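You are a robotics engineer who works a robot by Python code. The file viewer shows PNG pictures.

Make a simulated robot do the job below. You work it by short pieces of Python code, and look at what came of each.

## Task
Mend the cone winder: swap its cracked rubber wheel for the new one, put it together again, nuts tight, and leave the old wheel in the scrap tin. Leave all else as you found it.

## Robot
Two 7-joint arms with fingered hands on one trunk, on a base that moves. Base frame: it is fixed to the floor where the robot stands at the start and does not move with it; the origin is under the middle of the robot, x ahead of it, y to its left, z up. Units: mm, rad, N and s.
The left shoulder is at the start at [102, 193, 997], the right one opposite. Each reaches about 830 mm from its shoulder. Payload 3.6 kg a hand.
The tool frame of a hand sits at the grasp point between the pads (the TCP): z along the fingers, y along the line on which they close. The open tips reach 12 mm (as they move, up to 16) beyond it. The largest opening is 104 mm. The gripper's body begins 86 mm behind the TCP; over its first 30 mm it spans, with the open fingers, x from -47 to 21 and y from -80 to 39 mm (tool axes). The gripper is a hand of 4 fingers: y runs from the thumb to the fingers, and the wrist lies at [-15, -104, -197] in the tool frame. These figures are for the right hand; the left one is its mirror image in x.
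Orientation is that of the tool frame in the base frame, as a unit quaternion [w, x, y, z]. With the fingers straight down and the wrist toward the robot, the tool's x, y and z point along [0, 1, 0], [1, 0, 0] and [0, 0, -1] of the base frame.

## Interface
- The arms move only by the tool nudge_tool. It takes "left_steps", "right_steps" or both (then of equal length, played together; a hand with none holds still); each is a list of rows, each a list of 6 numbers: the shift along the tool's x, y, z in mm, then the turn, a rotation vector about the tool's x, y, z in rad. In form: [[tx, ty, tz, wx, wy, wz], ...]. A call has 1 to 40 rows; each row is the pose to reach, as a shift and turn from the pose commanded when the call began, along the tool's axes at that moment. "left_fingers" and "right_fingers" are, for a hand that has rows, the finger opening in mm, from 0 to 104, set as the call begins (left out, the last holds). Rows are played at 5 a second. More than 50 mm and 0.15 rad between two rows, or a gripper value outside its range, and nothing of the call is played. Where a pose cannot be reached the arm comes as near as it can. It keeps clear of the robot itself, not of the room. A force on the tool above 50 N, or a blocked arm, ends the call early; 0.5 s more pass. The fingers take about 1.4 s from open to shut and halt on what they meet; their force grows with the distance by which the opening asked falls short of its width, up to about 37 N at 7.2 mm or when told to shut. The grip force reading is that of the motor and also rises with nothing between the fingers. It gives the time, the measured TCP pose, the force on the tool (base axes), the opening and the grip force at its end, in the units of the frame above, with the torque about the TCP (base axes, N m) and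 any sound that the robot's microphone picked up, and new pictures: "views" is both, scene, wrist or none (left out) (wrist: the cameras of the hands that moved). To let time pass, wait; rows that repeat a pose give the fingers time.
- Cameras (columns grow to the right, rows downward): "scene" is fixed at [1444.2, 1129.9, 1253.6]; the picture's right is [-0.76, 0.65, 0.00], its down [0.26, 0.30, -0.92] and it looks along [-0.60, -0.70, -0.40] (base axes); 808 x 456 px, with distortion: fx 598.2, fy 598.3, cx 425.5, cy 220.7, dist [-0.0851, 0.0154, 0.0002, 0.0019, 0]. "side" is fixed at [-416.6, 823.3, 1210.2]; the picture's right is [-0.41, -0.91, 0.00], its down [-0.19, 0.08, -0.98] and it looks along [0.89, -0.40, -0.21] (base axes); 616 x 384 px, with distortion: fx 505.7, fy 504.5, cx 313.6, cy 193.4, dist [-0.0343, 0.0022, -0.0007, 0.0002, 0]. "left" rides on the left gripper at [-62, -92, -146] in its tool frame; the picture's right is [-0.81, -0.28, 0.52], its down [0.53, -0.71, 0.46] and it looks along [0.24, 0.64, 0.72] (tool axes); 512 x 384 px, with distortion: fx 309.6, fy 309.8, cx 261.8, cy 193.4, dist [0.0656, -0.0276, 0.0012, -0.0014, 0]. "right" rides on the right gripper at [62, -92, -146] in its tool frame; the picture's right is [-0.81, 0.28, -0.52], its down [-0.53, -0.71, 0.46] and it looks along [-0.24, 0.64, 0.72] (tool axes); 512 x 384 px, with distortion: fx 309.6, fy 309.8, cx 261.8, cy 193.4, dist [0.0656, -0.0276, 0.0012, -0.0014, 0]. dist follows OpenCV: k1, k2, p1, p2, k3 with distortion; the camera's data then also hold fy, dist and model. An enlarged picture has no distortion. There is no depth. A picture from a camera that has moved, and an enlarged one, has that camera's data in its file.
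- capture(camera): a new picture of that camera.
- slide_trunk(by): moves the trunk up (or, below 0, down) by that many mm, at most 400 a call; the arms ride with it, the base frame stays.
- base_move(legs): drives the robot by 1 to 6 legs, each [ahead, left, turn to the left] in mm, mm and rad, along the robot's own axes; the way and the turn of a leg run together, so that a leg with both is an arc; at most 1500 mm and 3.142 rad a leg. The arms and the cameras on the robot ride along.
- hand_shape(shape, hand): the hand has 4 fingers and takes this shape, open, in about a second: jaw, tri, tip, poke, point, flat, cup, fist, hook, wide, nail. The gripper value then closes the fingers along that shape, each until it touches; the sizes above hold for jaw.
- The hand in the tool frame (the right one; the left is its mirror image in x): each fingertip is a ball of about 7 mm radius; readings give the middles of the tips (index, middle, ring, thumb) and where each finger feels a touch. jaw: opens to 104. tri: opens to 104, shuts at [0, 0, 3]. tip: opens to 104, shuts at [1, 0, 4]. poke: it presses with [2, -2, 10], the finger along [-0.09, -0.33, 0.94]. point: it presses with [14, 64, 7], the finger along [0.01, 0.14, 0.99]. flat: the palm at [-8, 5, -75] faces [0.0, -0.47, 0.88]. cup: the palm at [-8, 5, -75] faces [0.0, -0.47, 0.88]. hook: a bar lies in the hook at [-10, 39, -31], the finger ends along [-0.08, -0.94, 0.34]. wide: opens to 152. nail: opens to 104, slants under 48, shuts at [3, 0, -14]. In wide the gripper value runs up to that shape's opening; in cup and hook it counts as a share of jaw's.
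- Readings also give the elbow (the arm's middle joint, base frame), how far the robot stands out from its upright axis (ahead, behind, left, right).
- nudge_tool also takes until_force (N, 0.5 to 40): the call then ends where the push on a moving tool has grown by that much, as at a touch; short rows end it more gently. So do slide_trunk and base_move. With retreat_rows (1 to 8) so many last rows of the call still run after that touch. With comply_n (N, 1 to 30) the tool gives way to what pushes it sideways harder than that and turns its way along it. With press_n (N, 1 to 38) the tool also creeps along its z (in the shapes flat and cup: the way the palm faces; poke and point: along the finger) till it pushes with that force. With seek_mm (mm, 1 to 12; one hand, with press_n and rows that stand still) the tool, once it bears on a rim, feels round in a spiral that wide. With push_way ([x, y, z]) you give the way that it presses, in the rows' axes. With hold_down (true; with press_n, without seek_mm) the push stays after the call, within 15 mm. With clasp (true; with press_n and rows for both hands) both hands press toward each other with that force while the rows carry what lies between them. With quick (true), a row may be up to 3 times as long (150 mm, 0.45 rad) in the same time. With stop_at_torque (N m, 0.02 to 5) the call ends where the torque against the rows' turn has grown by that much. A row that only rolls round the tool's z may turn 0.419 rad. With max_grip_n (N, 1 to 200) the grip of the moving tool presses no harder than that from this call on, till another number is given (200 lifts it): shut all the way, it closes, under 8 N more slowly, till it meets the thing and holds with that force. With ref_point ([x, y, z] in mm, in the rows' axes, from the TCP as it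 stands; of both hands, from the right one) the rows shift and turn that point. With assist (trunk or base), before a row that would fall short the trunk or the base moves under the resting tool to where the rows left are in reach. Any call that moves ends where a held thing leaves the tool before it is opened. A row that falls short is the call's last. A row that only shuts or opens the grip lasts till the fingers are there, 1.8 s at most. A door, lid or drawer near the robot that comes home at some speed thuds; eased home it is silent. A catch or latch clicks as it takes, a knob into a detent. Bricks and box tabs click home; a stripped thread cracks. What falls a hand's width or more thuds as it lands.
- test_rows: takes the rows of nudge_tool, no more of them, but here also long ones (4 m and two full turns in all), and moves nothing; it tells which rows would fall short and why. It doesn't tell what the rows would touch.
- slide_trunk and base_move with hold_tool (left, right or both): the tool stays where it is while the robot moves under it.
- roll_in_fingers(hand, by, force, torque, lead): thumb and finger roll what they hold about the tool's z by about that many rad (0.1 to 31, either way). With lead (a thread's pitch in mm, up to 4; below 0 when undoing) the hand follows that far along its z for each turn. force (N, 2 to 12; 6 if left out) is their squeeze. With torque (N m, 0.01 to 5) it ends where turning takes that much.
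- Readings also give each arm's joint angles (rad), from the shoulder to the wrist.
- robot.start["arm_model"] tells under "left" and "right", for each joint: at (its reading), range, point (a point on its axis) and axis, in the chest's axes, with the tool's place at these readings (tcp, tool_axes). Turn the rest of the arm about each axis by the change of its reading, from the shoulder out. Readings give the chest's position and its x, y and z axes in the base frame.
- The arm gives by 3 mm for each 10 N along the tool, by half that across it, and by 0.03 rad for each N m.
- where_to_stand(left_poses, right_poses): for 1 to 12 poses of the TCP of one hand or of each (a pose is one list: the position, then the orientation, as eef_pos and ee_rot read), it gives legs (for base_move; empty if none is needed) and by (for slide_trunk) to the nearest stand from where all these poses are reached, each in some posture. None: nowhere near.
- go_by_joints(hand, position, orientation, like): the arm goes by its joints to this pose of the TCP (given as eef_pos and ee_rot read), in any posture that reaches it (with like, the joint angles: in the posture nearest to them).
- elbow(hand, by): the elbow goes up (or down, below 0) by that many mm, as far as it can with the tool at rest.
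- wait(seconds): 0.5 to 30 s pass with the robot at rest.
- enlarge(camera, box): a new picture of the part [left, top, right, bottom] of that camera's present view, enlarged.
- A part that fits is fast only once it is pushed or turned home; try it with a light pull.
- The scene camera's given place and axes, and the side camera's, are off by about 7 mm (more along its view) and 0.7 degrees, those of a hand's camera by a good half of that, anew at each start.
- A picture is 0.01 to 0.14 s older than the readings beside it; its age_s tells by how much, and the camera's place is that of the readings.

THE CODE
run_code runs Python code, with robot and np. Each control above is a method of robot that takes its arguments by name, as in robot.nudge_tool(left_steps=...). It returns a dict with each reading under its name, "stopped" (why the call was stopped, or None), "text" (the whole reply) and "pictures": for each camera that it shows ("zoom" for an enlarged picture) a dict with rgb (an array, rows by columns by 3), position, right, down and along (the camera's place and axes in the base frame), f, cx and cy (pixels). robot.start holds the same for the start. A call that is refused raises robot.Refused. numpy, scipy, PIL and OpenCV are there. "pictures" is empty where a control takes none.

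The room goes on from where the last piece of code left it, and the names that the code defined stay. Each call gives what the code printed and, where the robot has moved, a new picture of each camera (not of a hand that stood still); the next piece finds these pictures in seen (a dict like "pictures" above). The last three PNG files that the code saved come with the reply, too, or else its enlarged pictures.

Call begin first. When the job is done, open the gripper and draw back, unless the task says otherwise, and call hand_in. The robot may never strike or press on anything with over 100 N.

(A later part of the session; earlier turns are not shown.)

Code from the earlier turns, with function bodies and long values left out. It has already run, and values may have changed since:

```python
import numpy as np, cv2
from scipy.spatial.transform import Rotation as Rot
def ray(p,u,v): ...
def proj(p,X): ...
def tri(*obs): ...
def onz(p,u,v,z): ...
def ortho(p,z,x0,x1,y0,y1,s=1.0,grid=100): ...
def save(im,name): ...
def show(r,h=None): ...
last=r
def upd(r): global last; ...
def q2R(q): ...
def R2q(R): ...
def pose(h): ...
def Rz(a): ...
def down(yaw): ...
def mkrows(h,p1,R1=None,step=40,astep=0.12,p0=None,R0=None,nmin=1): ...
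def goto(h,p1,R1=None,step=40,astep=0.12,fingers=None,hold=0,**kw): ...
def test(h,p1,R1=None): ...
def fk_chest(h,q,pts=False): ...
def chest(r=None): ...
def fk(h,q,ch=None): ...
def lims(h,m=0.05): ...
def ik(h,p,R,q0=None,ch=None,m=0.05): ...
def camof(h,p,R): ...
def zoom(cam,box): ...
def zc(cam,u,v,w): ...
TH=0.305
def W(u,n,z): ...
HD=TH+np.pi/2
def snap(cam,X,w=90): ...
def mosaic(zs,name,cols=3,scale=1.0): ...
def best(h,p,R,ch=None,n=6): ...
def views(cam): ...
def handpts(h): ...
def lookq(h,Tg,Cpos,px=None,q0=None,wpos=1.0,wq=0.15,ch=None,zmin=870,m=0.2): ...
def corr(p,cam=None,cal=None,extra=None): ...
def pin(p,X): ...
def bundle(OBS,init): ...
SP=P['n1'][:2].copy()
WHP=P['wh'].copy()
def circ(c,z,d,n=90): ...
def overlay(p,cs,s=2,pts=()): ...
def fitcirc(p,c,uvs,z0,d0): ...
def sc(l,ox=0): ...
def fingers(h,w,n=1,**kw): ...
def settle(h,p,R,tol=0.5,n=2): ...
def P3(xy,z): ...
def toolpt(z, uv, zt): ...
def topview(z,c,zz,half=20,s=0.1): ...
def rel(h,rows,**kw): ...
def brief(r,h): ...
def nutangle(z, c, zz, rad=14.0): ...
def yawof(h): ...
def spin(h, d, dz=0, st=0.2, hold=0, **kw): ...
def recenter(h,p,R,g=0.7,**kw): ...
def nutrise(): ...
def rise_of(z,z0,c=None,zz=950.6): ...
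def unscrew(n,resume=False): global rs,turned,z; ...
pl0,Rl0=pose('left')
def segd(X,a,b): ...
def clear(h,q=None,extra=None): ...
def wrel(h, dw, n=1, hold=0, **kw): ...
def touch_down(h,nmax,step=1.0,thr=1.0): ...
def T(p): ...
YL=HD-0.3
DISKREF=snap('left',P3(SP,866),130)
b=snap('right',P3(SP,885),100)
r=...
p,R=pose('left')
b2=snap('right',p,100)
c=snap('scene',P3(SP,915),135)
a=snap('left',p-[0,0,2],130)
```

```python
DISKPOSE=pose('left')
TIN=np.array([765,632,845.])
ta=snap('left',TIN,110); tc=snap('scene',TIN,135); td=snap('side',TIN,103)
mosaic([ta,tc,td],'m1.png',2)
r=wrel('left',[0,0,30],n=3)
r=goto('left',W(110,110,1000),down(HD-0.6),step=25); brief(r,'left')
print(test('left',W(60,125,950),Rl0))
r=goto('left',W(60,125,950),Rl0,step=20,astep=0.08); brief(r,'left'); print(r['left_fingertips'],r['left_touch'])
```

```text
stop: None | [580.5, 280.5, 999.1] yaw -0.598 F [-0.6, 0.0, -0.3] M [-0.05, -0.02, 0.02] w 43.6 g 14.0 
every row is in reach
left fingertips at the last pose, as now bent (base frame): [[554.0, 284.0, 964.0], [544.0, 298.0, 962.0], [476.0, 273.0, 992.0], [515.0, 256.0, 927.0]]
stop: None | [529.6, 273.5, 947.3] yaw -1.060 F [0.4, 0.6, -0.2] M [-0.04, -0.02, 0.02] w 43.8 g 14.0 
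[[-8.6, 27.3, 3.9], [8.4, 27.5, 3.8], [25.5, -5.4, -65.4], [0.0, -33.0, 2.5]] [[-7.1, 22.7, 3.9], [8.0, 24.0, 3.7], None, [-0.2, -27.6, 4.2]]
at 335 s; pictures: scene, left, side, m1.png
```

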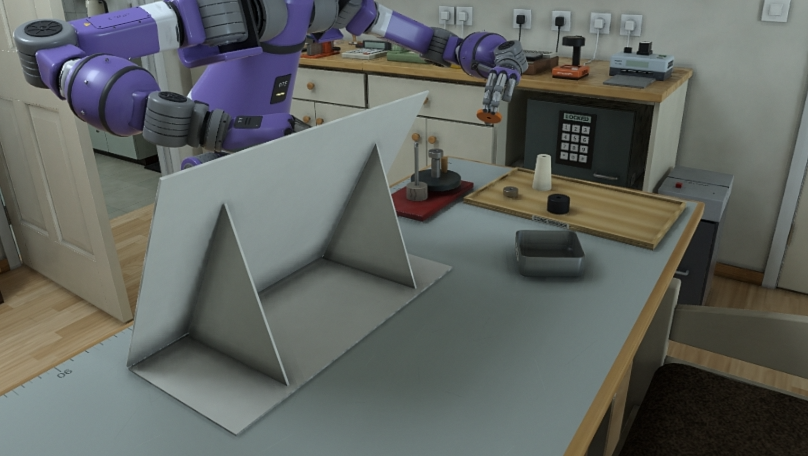

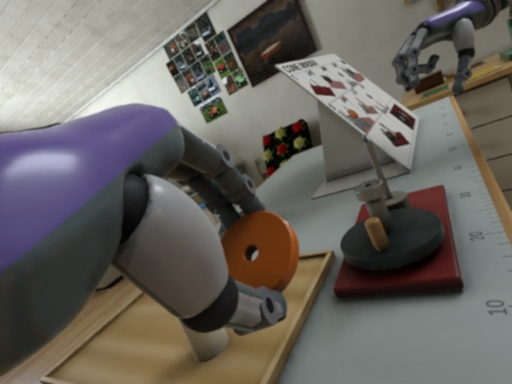

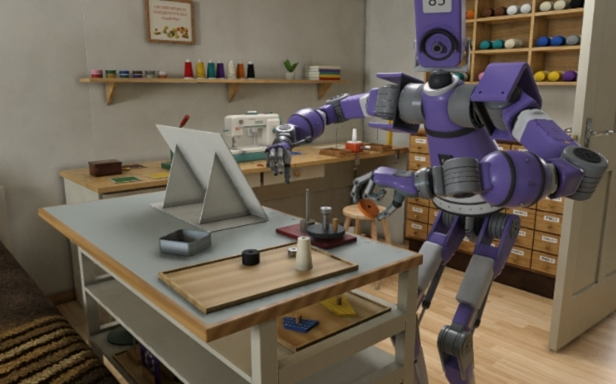

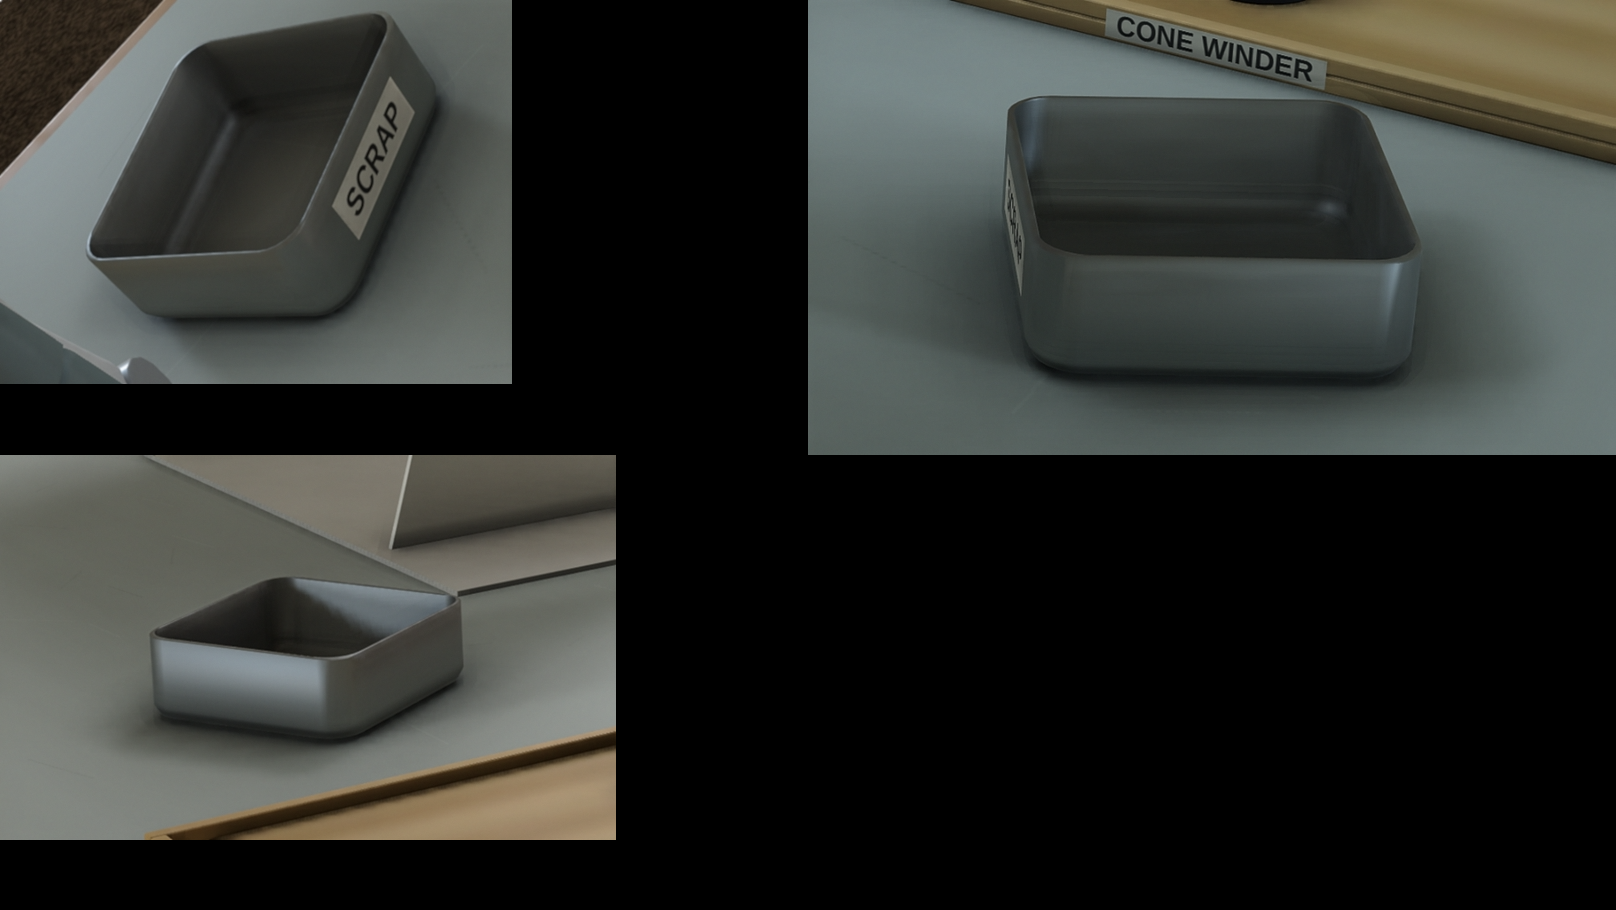

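```python
TC=[tri((corr(ta),*u1),(corr(tc),*u2)) for u1,u2 in [((297,247),(195,96)),((395,8),(237,254)),((190,47),(620,262)),((82,261),(552,101))]]
for X,e in TC: print(X,T(X),e)
TCs=np.array([X for X,e in TC]); TIN=TCs.mean(0); print('centre',TIN,T(TIN),'sides',np.linalg.norm(TCs-np.roll(TCs,1,0),axis=1).round(), 'dir',np.degrees(np.arctan2(*(TCs[1]-TCs[0])[1::-1])-TH))
def Ry(a): return Rot.from_rotvec([0,a,0]).as_matrix()
def Rx(a): return Rot.from_rotvec([a,0,0]).as_matrix()
TILT=0.38
def tilted(yaw): return down(yaw)@Ry(TILT)
def tcp_for(pinch,R,off=(0,0,3.7)): return np.array(pinch)-R@np.array(off,float)
q0=[1.8,0.9,-1.5,2.1,1.0,-1.2,1.1]
for name,X,R in [('sp',P3(SP,851),tilted(HD)),('sp hi',P3(SP,985),tilted(HD)),('new',P3(WHP,842),tilted(HD)),('new-.3',P3(WHP,842),tilted(HD-0.3))]+[('tin %.1f'%y,P3(TIN,842),tilted(HD+y)) for y in (-0.4,-0.8,-1.1)]+[('tin d %.1f'%y,P3(TIN,845),down(HD+y)) for y in (0,-0.4,-0.8)]:
    q,e,a=ik('right',tcp_for(X,R),R,q0,m=0.1); print(name,q.round(2),round(e,1),round(a,3),clear('right',q))
```

```text
[777.4 572.1 855.6] [384.8 331.9 855.6] [0.3, 0.3]
[838.7 640.3 855.9] [463.8 378.5 855.9] [0.9, 0.9]
[772.9 703.6 855. ] [420.  458.6 855. ] [0.1, 0.1]
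[709.  636.8 855.3] [339.  414.1 855.3] [0.0, 0.0]
centre [774.5  638.2  855.45] [401.9 395.8 855.4] sides [94. 92. 91. 92.] dir 30.57472853172031
sp [ 1.57  1.07 -1.42  2.16  0.66 -0.91  1.46] 0.0 0.0 ({'board': [279, 152, 122, 234], 'spindle': [369, 100, -4, 95], 'crank': [426, 165, 66, 135]}, 'elbowT', array([ 633., -161., 1076.]))
sp hi [ 1.88  1.1  -1.32  2.25  1.06 -1.13  1.37] 0.0 0.0 ({'board': [300, 213, 161, 284], 'spindle': [383, 198, 89, 202], 'crank': [438, 259, 151, 245]}, 'elbowT', array([ 639., -153., 1133.]))
new [ 1.76  0.23 -1.35  0.76  1.18 -0.71  0.7 ] 0.0 0.0 ({'board': [171, 101, 153, 271], 'spindle': [146, 50, 116, 170], 'crank': [212, 114, 148, 163]}, 'elbowT', array([ 416.,  -24., 1068.]))
new-.3 [ 1.77  0.25 -1.44  0.91  0.83 -0.83  1.33] 0.0 0.0 ({'board': [171, 122, 186, 298], 'spindle': [148, 40, 104, 189], 'crank': [214, 95, 124, 173]}, 'elbowT', array([ 419.,  -24., 1069.]))
tin -0.4 [ 1.82  0.22 -1.23  0.2   1.32 -0.64  0.47] 1.7 0.007 ({'board': [177, -6, 27, 144], 'spindle': [152, 107, 188, 211], 'crank': [218, 184, 249, 251]}, 'elbowT', array([ 411.,  -18., 1088.]))
tin -0.8 [ 1.82  0.27 -1.46  0.48  0.88 -0.8   1.43] 0.0 0.0 ({'board': [173, 33, 69, 180], 'spindle': [160, 92, 158, 228], 'crank': [227, 167, 211, 258]}, 'elbowT', array([ 426.,  -21., 1084.]))
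tin -1.1 [ 1.84  0.07 -1.51  0.19  0.82 -0.89  1.68] 2.5 0.01 ({'board': [196, 77, 107, 201], 'spindle': [131, 65, 149, 245], 'crank': [189, 134, 193, 269]}, 'elbowT', array([ 363.,  -17., 1088.]))
tin d 0.0 [ 1.86  0.17 -1.34  0.19  1.29 -0.7   0.07] 12.5 0.052 ({'board': [184, 18, 46, 156], 'spindle': [151, 104, 185, 179], 'crank': [215, 179, 243, 214]}, 'elbowT', array([ 396.,  -15., 1098.]))
tin d -0.4 [ 1.87  0.11 -1.46  0.19  1.03 -0.79  0.71] 13.0 0.055 ({'board': [192, 54, 81, 193], 'spindle': [142, 88, 170, 205], 'crank': [203, 159, 221, 229]}, 'elbowT', array([ 376.,  -14., 1098.]))
tin d -0.8 [ 1.9   0.06 -1.74  0.19  1.08 -0.94  1.22] 22.9 0.102 ({'board': [200, 82, 110, 214], 'spindle': [137, 77, 160, 227], 'crank': [194, 144, 204, 247]}, 'elbowT', array([ 360.,  -14., 1098.]))
at 335 s; pictures: none, as the robot has not moved
```

```python
OW=W(295,255,0)[:2]
for y in (0,-0.3):
    R=tilted(HD+y); q,e,a=ik('right',tcp_for(P3(OW,838),R),R,q0,m=0.1); print(q.round(2),e,clear('right',q))
RT=tilted(HD)
r=goto('right',W(430,10,1020),down(HD+0.2)@Ry(0.2),step=30,fingers=56); brief(r,'right')
pa=tcp_for(P3(SP,975),RT); print(test('right',pa,RT))
r=goto('right',pa,RT,step=30); r=recenter('right',pa,RT); brief(r,'right'); print(clear('right'),last['right_joint angles'])
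b=snap('right',P3(SP,900),130)
save(overlay(b,[(SP,944,6),(SP,860.5,40)],1.5),'m1.png')
```

```text
[ 1.69  0.71 -1.41  1.43  1.02 -0.74  1.  ] 0.0004988768611708827 ({'board': [205, 49, 70, 178], 'spindle': [269, 63, 69, 69], 'crank': [339, 136, 125, 111]}, 'elbowT', array([ 553.,  -79., 1066.]))
[ 1.65  0.68 -1.39  1.54  0.69 -0.95  1.5 ] 0.000304450071770546 ({'board': [200, 82, 105, 205], 'spindle': [260, 33, 43, 78], 'crank': [330, 104, 104, 104]}, 'elbowT', array([ 547.,  -79., 1056.]))
stop: None | [918.4, 281.1, 1022.7] yaw 0.199 F [-0.8, 0.1, -0.8] M [-0.02, -0.03, -0.01] w 55.7 g 0.0 
every row is in reach
right fingertips at the last pose, as now bent (base frame): [[749.0, 350.0, 976.0], [764.0, 355.0, 969.0], [813.0, 326.0, 1019.0], [779.0, 285.0, 973.0]]
stop: None | [769.8, 321.5, 979.2] yaw -0.001 F [-0.5, 0.1, 0.7] M [0.0, 0.0, 0.01] w 55.7 g 0.0 
({'board': [276, 209, 157, 280], 'spindle': [366, 190, 79, 193], 'crank': [424, 251, 143, 236]}, 'elbowT', array([ 630., -154., 1081.])) [1.539, 1.033, -0.958, 2.25, 0.984, -1.262, 1.274]
at 339 s; pictures: scene, right, side, m1.png
```

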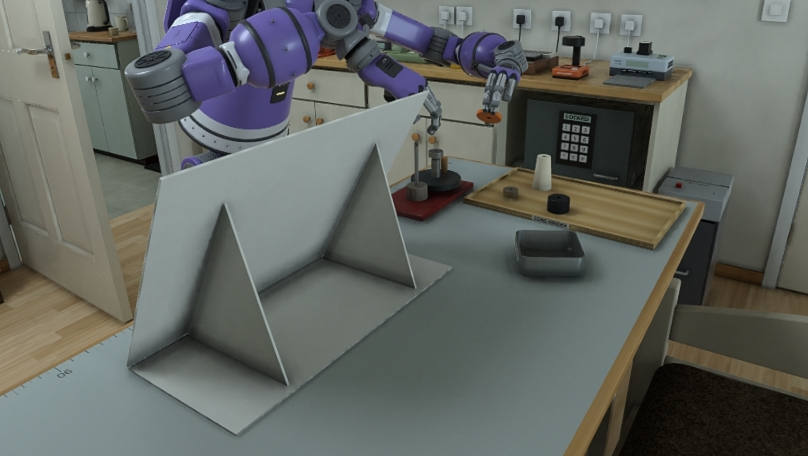

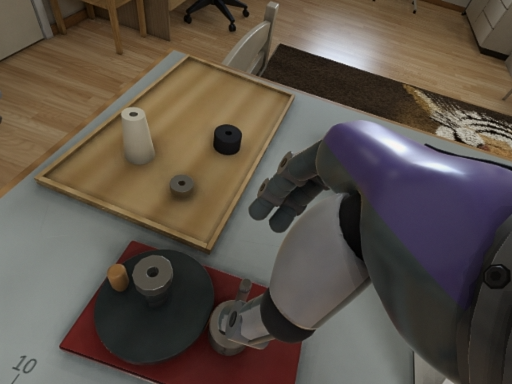

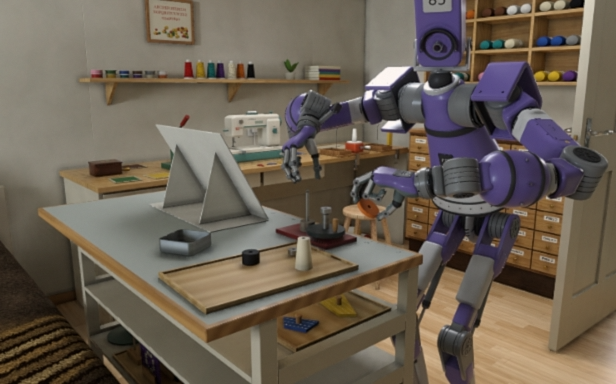

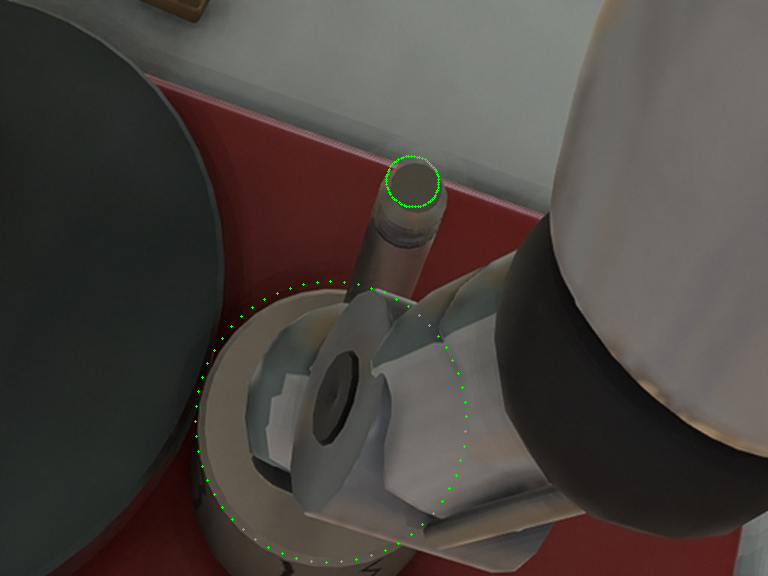

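```python
OFFW=(0,-1.8,3.7)
pa=tcp_for(P3(SP,880),RT,OFFW)
r=goto('right',pa,RT,step=10,until_force=3.5); brief(r,'right'); r=recenter('right',pa,RT,g=0.6); brief(r,'right'); print(clear('right'))
a=snap('left',P3(SP,925),150); d=snap('side',P3(SP,915),103)
pa=tcp_for(P3(SP,851),RT,OFFW)
r=goto('right',pa,RT,step=4,until_force=3,hold=3); brief(r,'right'); r=recenter('right',pa,RT,g=0.5); brief(r,'right'); print(clear('right'))
a2=snap('left',P3(SP,905),150); c=snap('scene',P3(SP,885),135); b=snap('right',P3(SP,865),200); d=snap('side',P3(SP,895),103)
mosaic([a2,b,c,d],'m1.png',2)
```

```text
stop: None | [768.2, 324.7, 880.6] yaw -0.002 F [-0.7, -0.1, 0.0] M [0.03, 0.0, -0.01] w 55.7 g 0.1 
stop: None | [769.5, 322.3, 884.6] yaw -0.002 F [-0.6, -0.3, -0.6] M [0.01, 0.01, -0.04] w 55.7 g 0.0 
({'board': [276, 163, 129, 243], 'spindle': [366, 116, 0, 112], 'crank': [422, 180, 75, 155]}, 'elbowT', array([ 627., -173., 1047.]))
stop: None | [770.4, 322.5, 852.1] yaw 0.008 F [-0.22, -0.25, 0.22] M [-0.04, -0.03, -0.01] w 55.7 g 0.0 
stop: None | [769.8, 320.3, 854.0] yaw 0.006 F [-0.7, 0.4, -0.1] M [0.01, 0.0, -0.01] w 55.7 g 0.1 
({'board': [273, 152, 123, 234], 'spindle': [364, 99, -6, 94], 'crank': [420, 163, 64, 134]}, 'elbowT', array([ 623., -177., 1035.]))
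at 347 s; pictures: scene, right, side, m1.png
```

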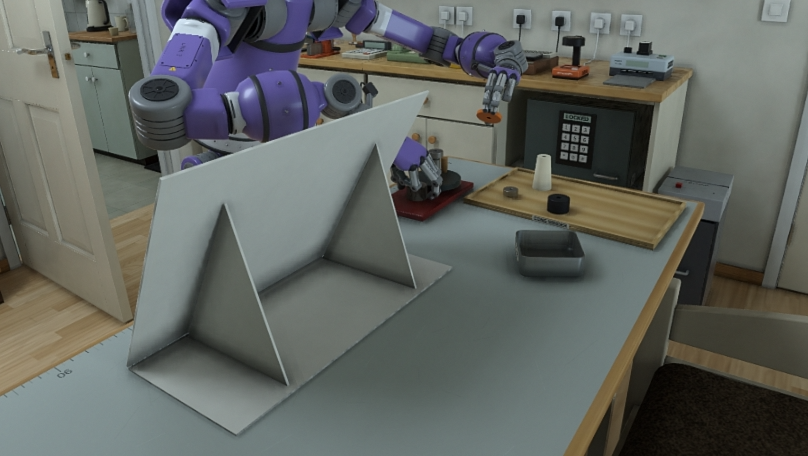

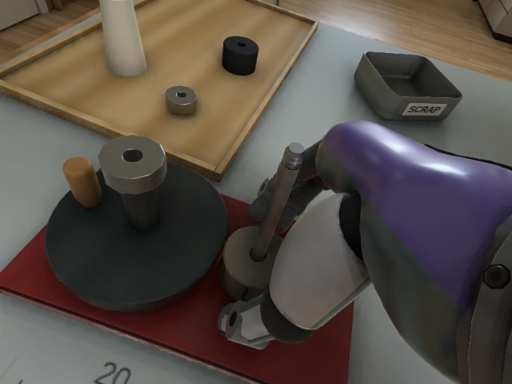

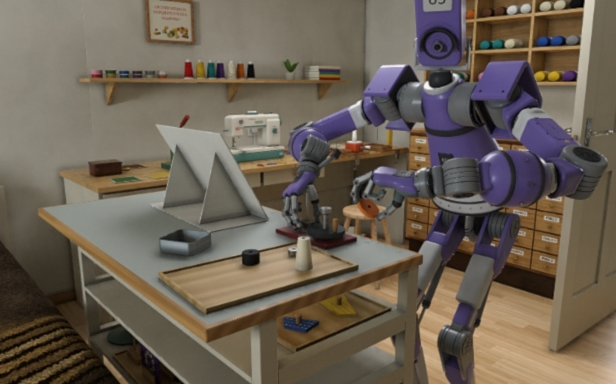

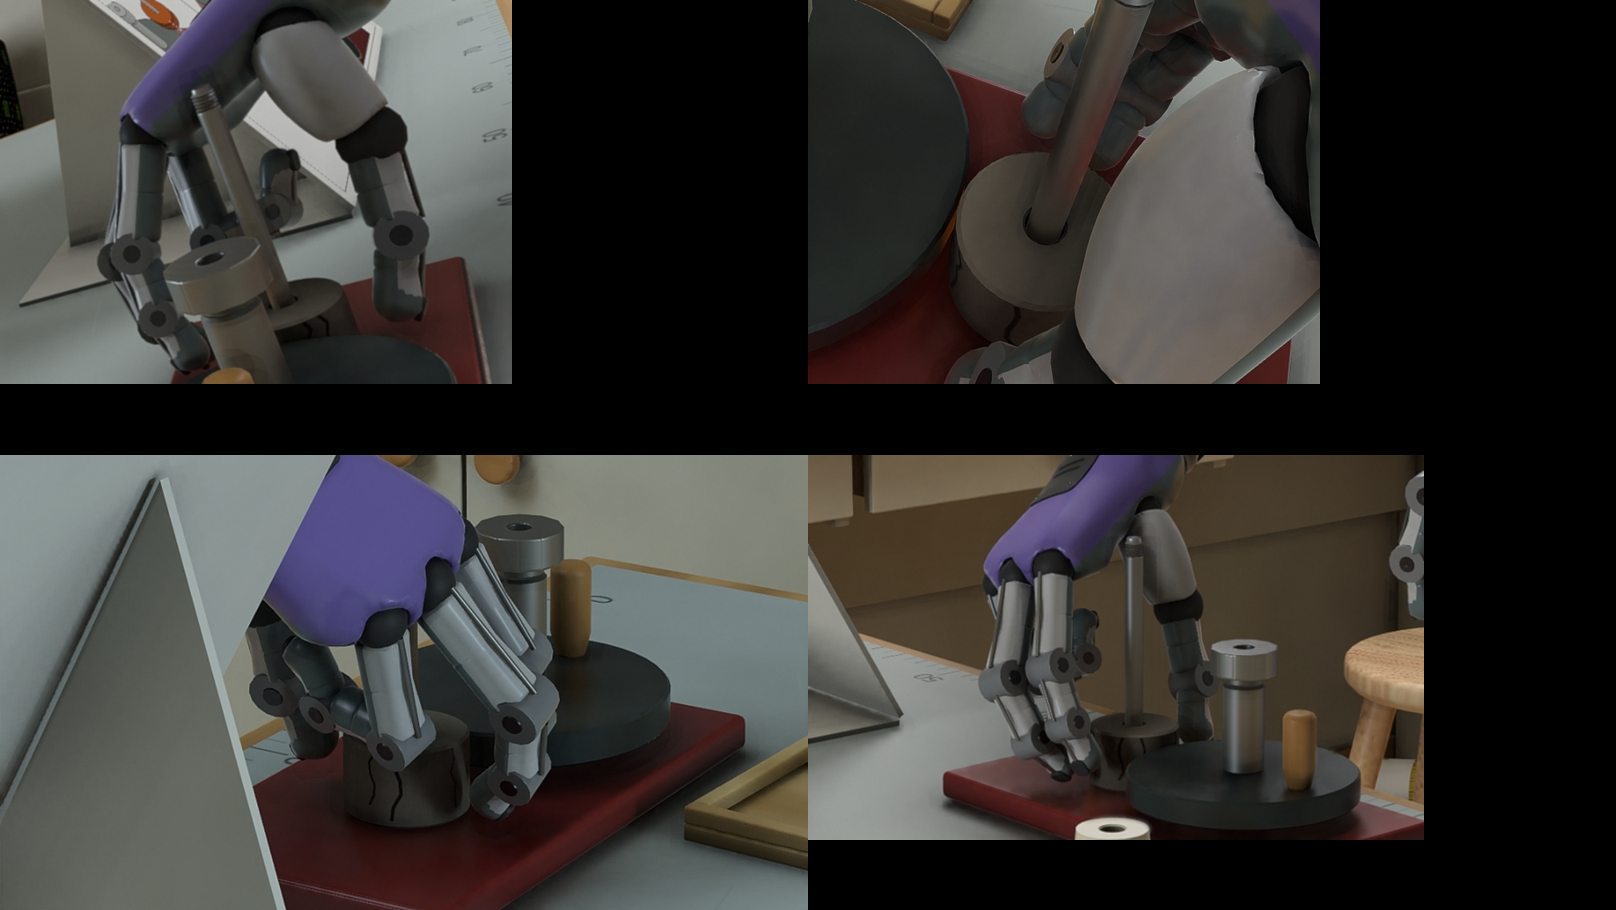

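```python
r=wrel('right',[-0.2,0.8,0],hold=1)
r=fingers('right',0,n=4,max_grip_n=14); brief(r,'right'); print(r['right_fingertips'],r['right_touch'])
for d in (5,15,25,30,25,15,15):
    r=wrel('right',[0,0,d],n=int(np.ceil(d/4)),hold=3,until_force=7); brief(r,'right')
    if r['stopped']: break
p,R=pose('right'); print(r['right_fingertips'],r['right_touch'])
a2=snap('left',p-[0,0,15],100); c=snap('scene',P3(SP,885),135); b=snap('right',p,130); d=snap('side',p-[0,0,15],103)
mosaic([a2,b,c,d],'m1.png',2)
```

```text
stop: None | [769.8, 321.0, 853.4] yaw 0.006 F [-0.04, -0.08, -0.1] M [-0.01, 0.0, 0.0] w 30.2 g 13.9 
[[9.9, 21.1, 4.1], [-7.6, 22.2, 3.4], [-24.7, -7.2, -62.6], [-0.6, -24.9, 3.3]] [[8.2, 16.3, 3.2], [-7.8, 17.5, 3.0], None, [-1.4, -21.1, 2.9]]
stop: None | [768.8, 321.8, 858.9] yaw 0.008 F [-1.44, -1.91, -1.76] M [0.0, 0.0, 0.0] w 30.1 g 13.9 
stop: None | [770.2, 321.3, 872.3] yaw 0.008 F [-1.97, -1.68, -2.17] M [-0.01, -0.03, -0.02] w 30.1 g 14.2 
stop: None | [768.3, 322.1, 899.6] yaw 0.006 F [-1.77, -2.0, -2.42] M [0.01, 0.0, -0.01] w 29.6 g 13.9 
stop: None | [769.4, 321.2, 929.7] yaw 0.006 F [-0.14, -0.24, -0.77] M [0.0, 0.0, 0.02] w 29.3 g 13.9 
stop: None | [769.1, 322.9, 953.7] yaw 0.006 F [-0.3, -0.53, -0.76] M [-0.03, -0.02, 0.03] w 29.2 g 14.0 
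stop: None | [769.1, 323.2, 968.2] yaw 0.008 F [0.18, 0.06, -0.32] M [0.0, -0.04, -0.06] w 29.3 g 14.2 
stop: None | [768.7, 321.7, 984.6] yaw 0.008 F [0.22, 0.01, -0.49] M [0.0, -0.02, 0.0] w 29.3 g 14.2 
[[8.6, 19.4, 4.2], [-7.6, 22.2, 3.7], [-24.8, -4.0, -66.5], [1.1, -25.7, 2.7]] [[7.2, 16.0, 4.2], [-6.8, 16.8, 4.0], None, [0.3, -20.9, 2.9]]
at 363 s; pictures: scene, right, side, m1.png
```

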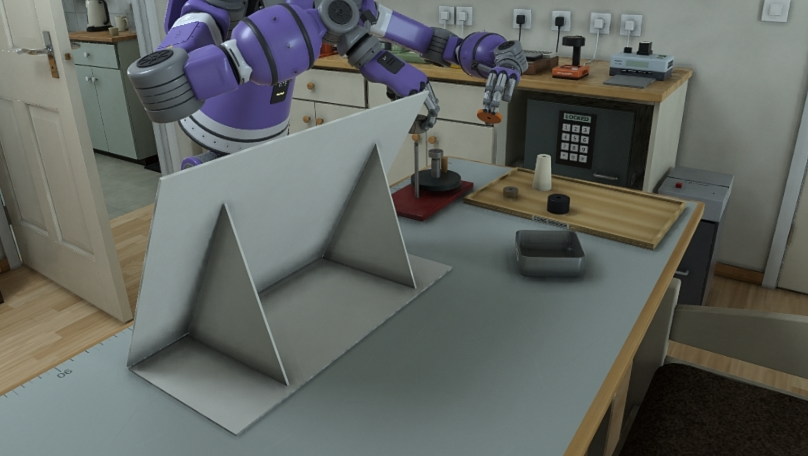

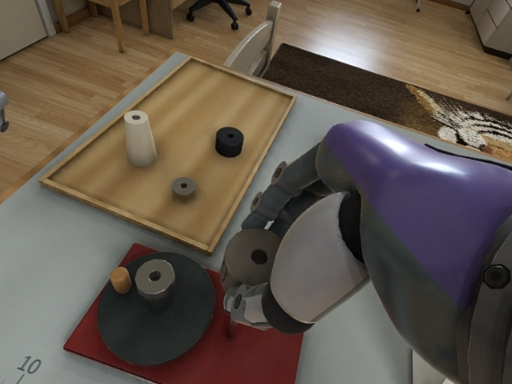

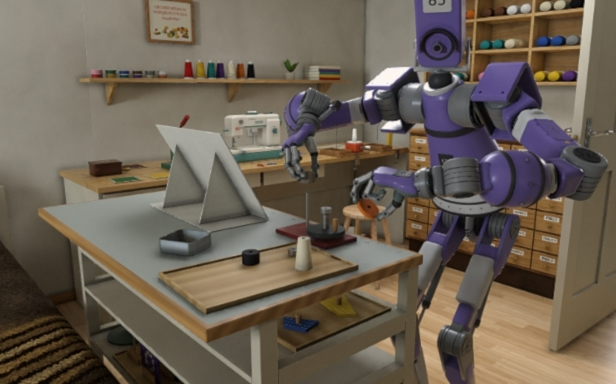

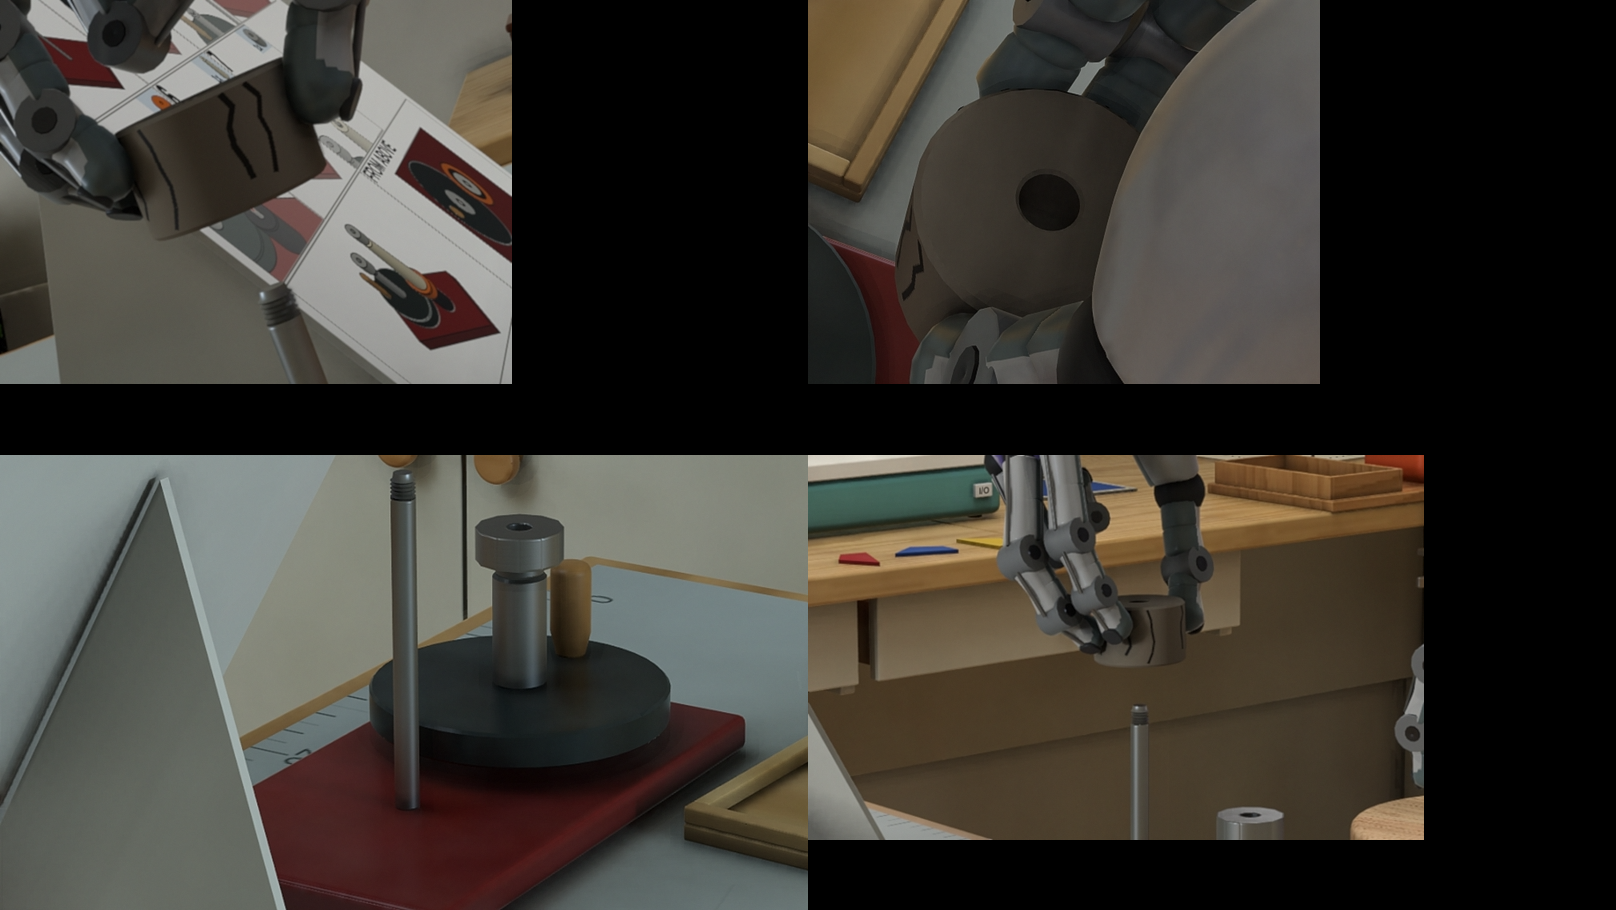

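```python
OLDIN=b
r=goto('right',tcp_for(P3(OW,982),RT,OFFW),RT,step=25); brief(r,'right')
r=goto('right',tcp_for(P3(OW,880),RT,OFFW),RT,step=20); brief(r,'right'); print(clear('right'))
r=goto('right',tcp_for(P3(OW,843),RT,OFFW),RT,step=6,until_force=3.5); brief(r,'right'); print(clear('right'))
print(touch_down('right',9,step=1.2,thr=0.6))
p,R=pose('right'); mosaic([snap('scene',p,135),snap('side',p,103)],'m1.png',2)
```

```text
stop: None | [716.3, 475.2, 985.6] yaw -0.004 F [-0.1, -0.5, -0.3] M [0.01, -0.03, -0.01] w 30.1 g 13.8 
stop: None | [714.4, 473.3, 882.1] yaw -0.004 F [0.2, -0.2, -0.2] M [0.03, 0.05, 0.0] w 30.6 g 14.0 
({'board': [199, 63, 82, 185], 'spindle': [258, 89, 86, 99], 'crank': [325, 160, 136, 142]}, 'elbowT', array([ 544.,  -87., 1041.]))
stop: None | [716.8, 474.9, 847.0] yaw -0.004 F [0.8, -0.2, 0.2] M [0.04, 0.0, 0.01] w 30.1 g 13.9 
({'board': [197, 50, 71, 178], 'spindle': [254, 67, 73, 74], 'crank': [320, 140, 128, 117]}, 'elbowT', array([ 540.,  -92., 1026.]))
stop: None | [717.6, 475.3, 845.9] yaw -0.004 F [-0.27, 0.1, -0.2] M [0.0, 0.01, -0.04] w 30.1 g 14.0 
stop: None | [717.0, 476.5, 843.3] yaw -0.004 F [0.22, 0.09, -0.76] M [-0.02, 0.03, 0.01] w 30.1 g 14.3 
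stop: None | [717.4, 474.6, 842.7] yaw -0.004 F [-0.19, 0.56, -0.23] M [-0.01, -0.01, 0.0] w 30.1 g 14.1 
stop: None | [716.6, 474.1, 841.6] yaw -0.004 F [0.07, 0.16, -0.22] M [0.01, 0.05, 0.01] w 30.0 g 14.4 
stop: None | [716.6, 474.7, 840.6] yaw -0.004 F [-0.18, -0.02, -0.4] M [-0.01, 0.0, -0.03] w 30.0 g 14.0 
stop: None | [715.6, 475.2, 839.7] yaw -0.005 F [-0.13, 0.03, 1.01] M [-0.03, 0.01, 0.0] w 30.0 g 13.9 
True
at 375 s; pictures: scene, right, side, m1.png
```

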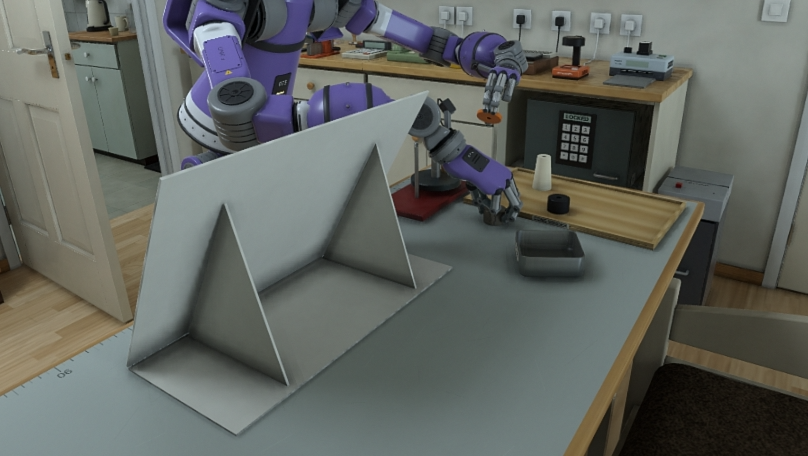

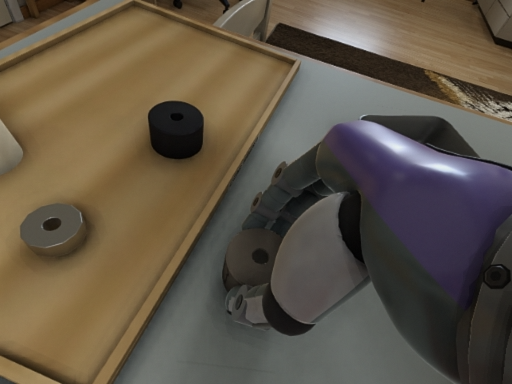

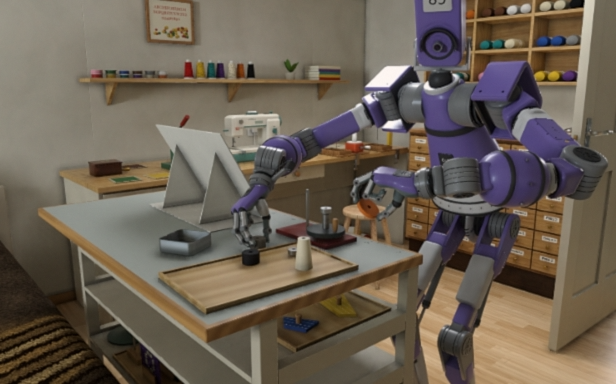

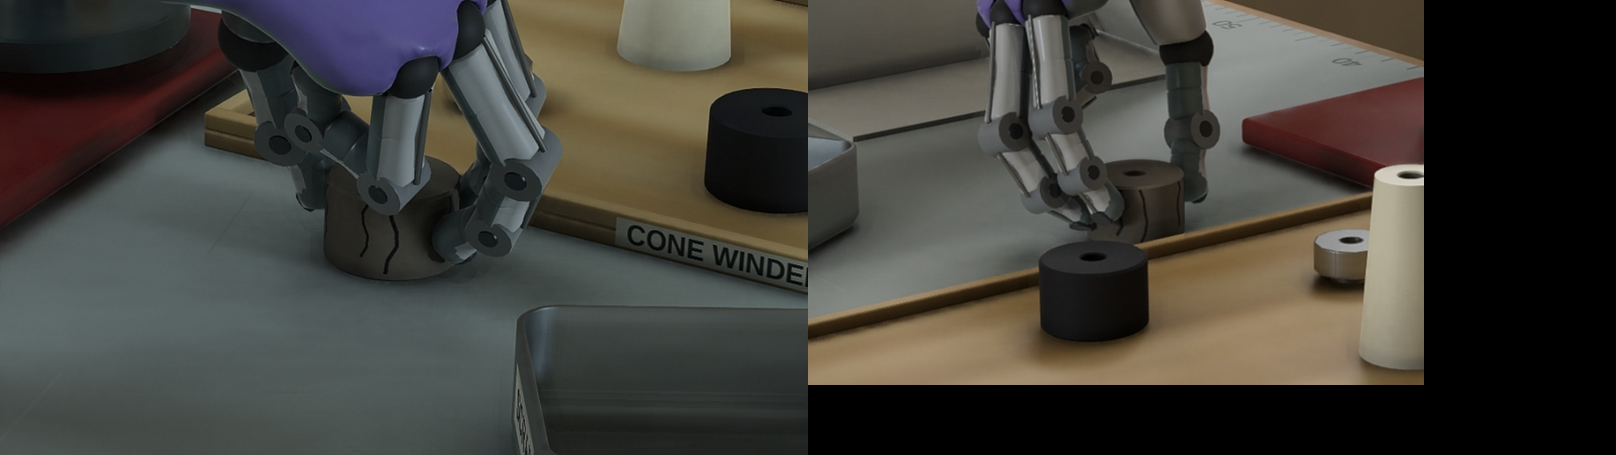

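```python
w1=snap('right',WHP,86)
r=fingers('right',44); r=fingers('right',58); r=wrel('right',[0,0,60],n=4); brief(r,'right')
pa=tcp_for(P3(WHP,890),RT,OFFW); print(test('right',pa,RT))
r=goto('right',pa,RT,step=20); r=recenter('right',pa,RT,g=0.7); brief(r,'right'); print(clear('right'))
w2=snap('right',WHP,100); oc=snap('scene',P3(OW,846),135); od=snap('side',P3(OW,846),103)
mosaic([overlay(w1,[(WHP,851.5,40),(WHP,851.5,9.6)],1),overlay(w2,[(WHP,851.5,40),(WHP,851.5,9.6)],1),oc,od],'m1.png',2)
```

```text
stop: None | [717.0, 474.1, 898.7] yaw -0.002 F [-0.1, -0.6, 0.1] M [-0.02, 0.01, 0.0] w 56.7 g 0.1 
every row is in reach
right fingertips at the last pose, as now bent (base frame): [[585.0, 560.0, 895.0], [601.0, 565.0, 888.0], [650.0, 535.0, 936.0], [616.0, 493.0, 892.0]]
stop: None | [605.2, 528.5, 893.7] yaw -0.002 F [0.2, 0.2, -1.0] M [0.03, -0.03, 0.0] w 56.7 g 0.1 
({'board': [170, 105, 149, 266], 'spindle': [148, 74, 145, 190], 'crank': [214, 140, 176, 194]}, 'elbowT', array([ 420.,  -26., 1066.]))
at 381 s; pictures: scene, right, side, m1.png
```

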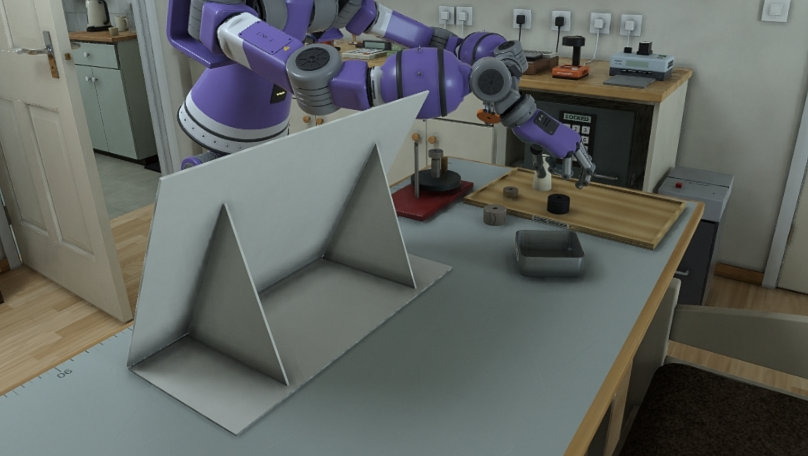

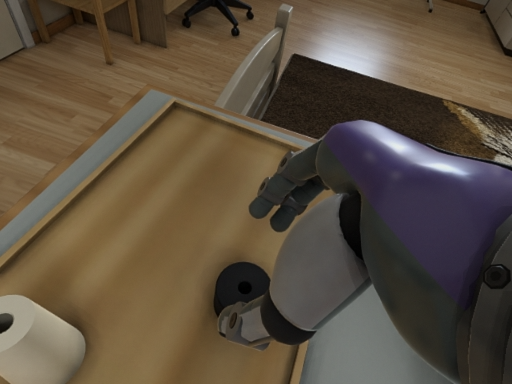

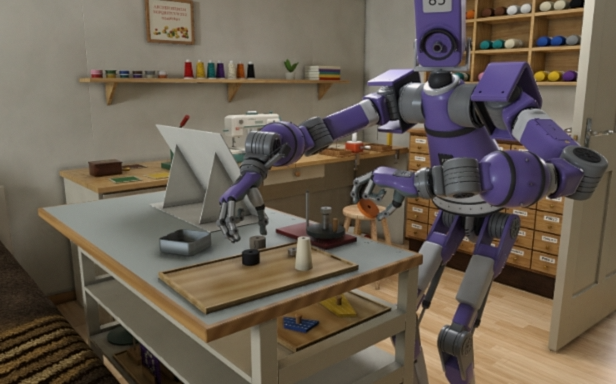

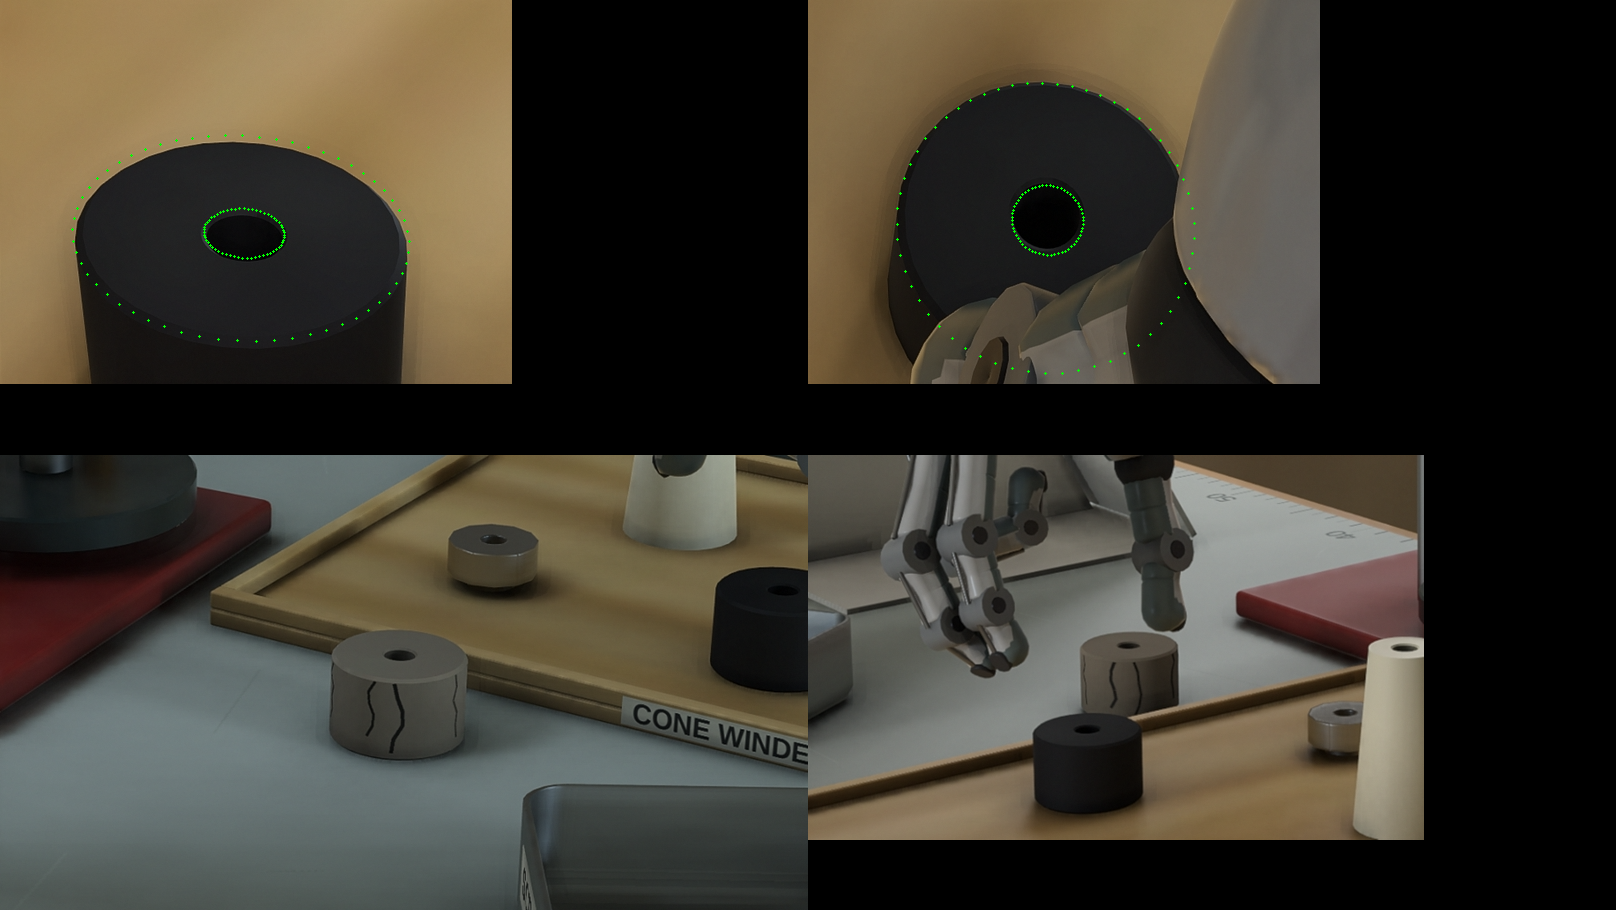

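```python
OLDP,e=tri((corr(oc),399,655-455),(corr(od),1128-808,646-455)); print(OLDP,e)
pa=tcp_for(P3(WHP,842),RT,OFFW)
r=goto('right',pa,RT,step=6,until_force=3.5,hold=2); brief(r,'right'); r=recenter('right',pa,RT,g=0.5); brief(r,'right'); print(pa.round(1),clear('right'))
r=fingers('right',0,n=4,max_grip_n=14); brief(r,'right'); print(r['right_fingertips'],r['right_touch'])
r=wrel('right',[0,0,12],n=4,hold=3); brief(r,'right')
p,R=pose('right'); b=snap('right',p,130); c=snap('scene',p,135); d=snap('side',p,103)
mosaic([OLDIN,b,c,d],'m1.png',2)
```

```text
[718.4 474.2 845.4] [0.3, 0.3]
stop: None | [605.0, 528.4, 844.7] yaw 0.000 F [-0.23, 0.01, 0.09] M [0.0, 0.01, -0.01] w 56.7 g 0.1 
stop: None | [605.1, 528.5, 844.7] yaw -0.004 F [0.9, -0.3, 0.1] M [0.02, -0.01, -0.02] w 56.7 g 0.0 
[605.7 528.2 845.4] ({'board': [171, 104, 153, 270], 'spindle': [131, 41, 119, 173], 'crank': [195, 107, 150, 166]}, 'elbowT', array([ 402.,  -30., 1049.]))
stop: None | [605.1, 528.5, 844.5] yaw -0.004 F [-0.17, -0.1, 0.0] M [-0.01, 0.0, 0.02] w 31.7 g 13.2 
[[8.9, 22.9, 3.7], [-7.8, 22.3, 3.2], [-25.2, -6.7, -62.7], [0.5, -25.3, 2.4]] [[7.4, 17.8, 4.6], [-6.9, 17.9, 4.5], None, [0.6, -20.0, 3.0]]
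stop: None | [606.1, 528.9, 856.5] yaw -0.003 F [-0.1, 0.31, -0.56] M [-0.01, 0.0, 0.02] w 31.2 g 13.2
at 387 s; pictures: scene, right, side, m1.png
```

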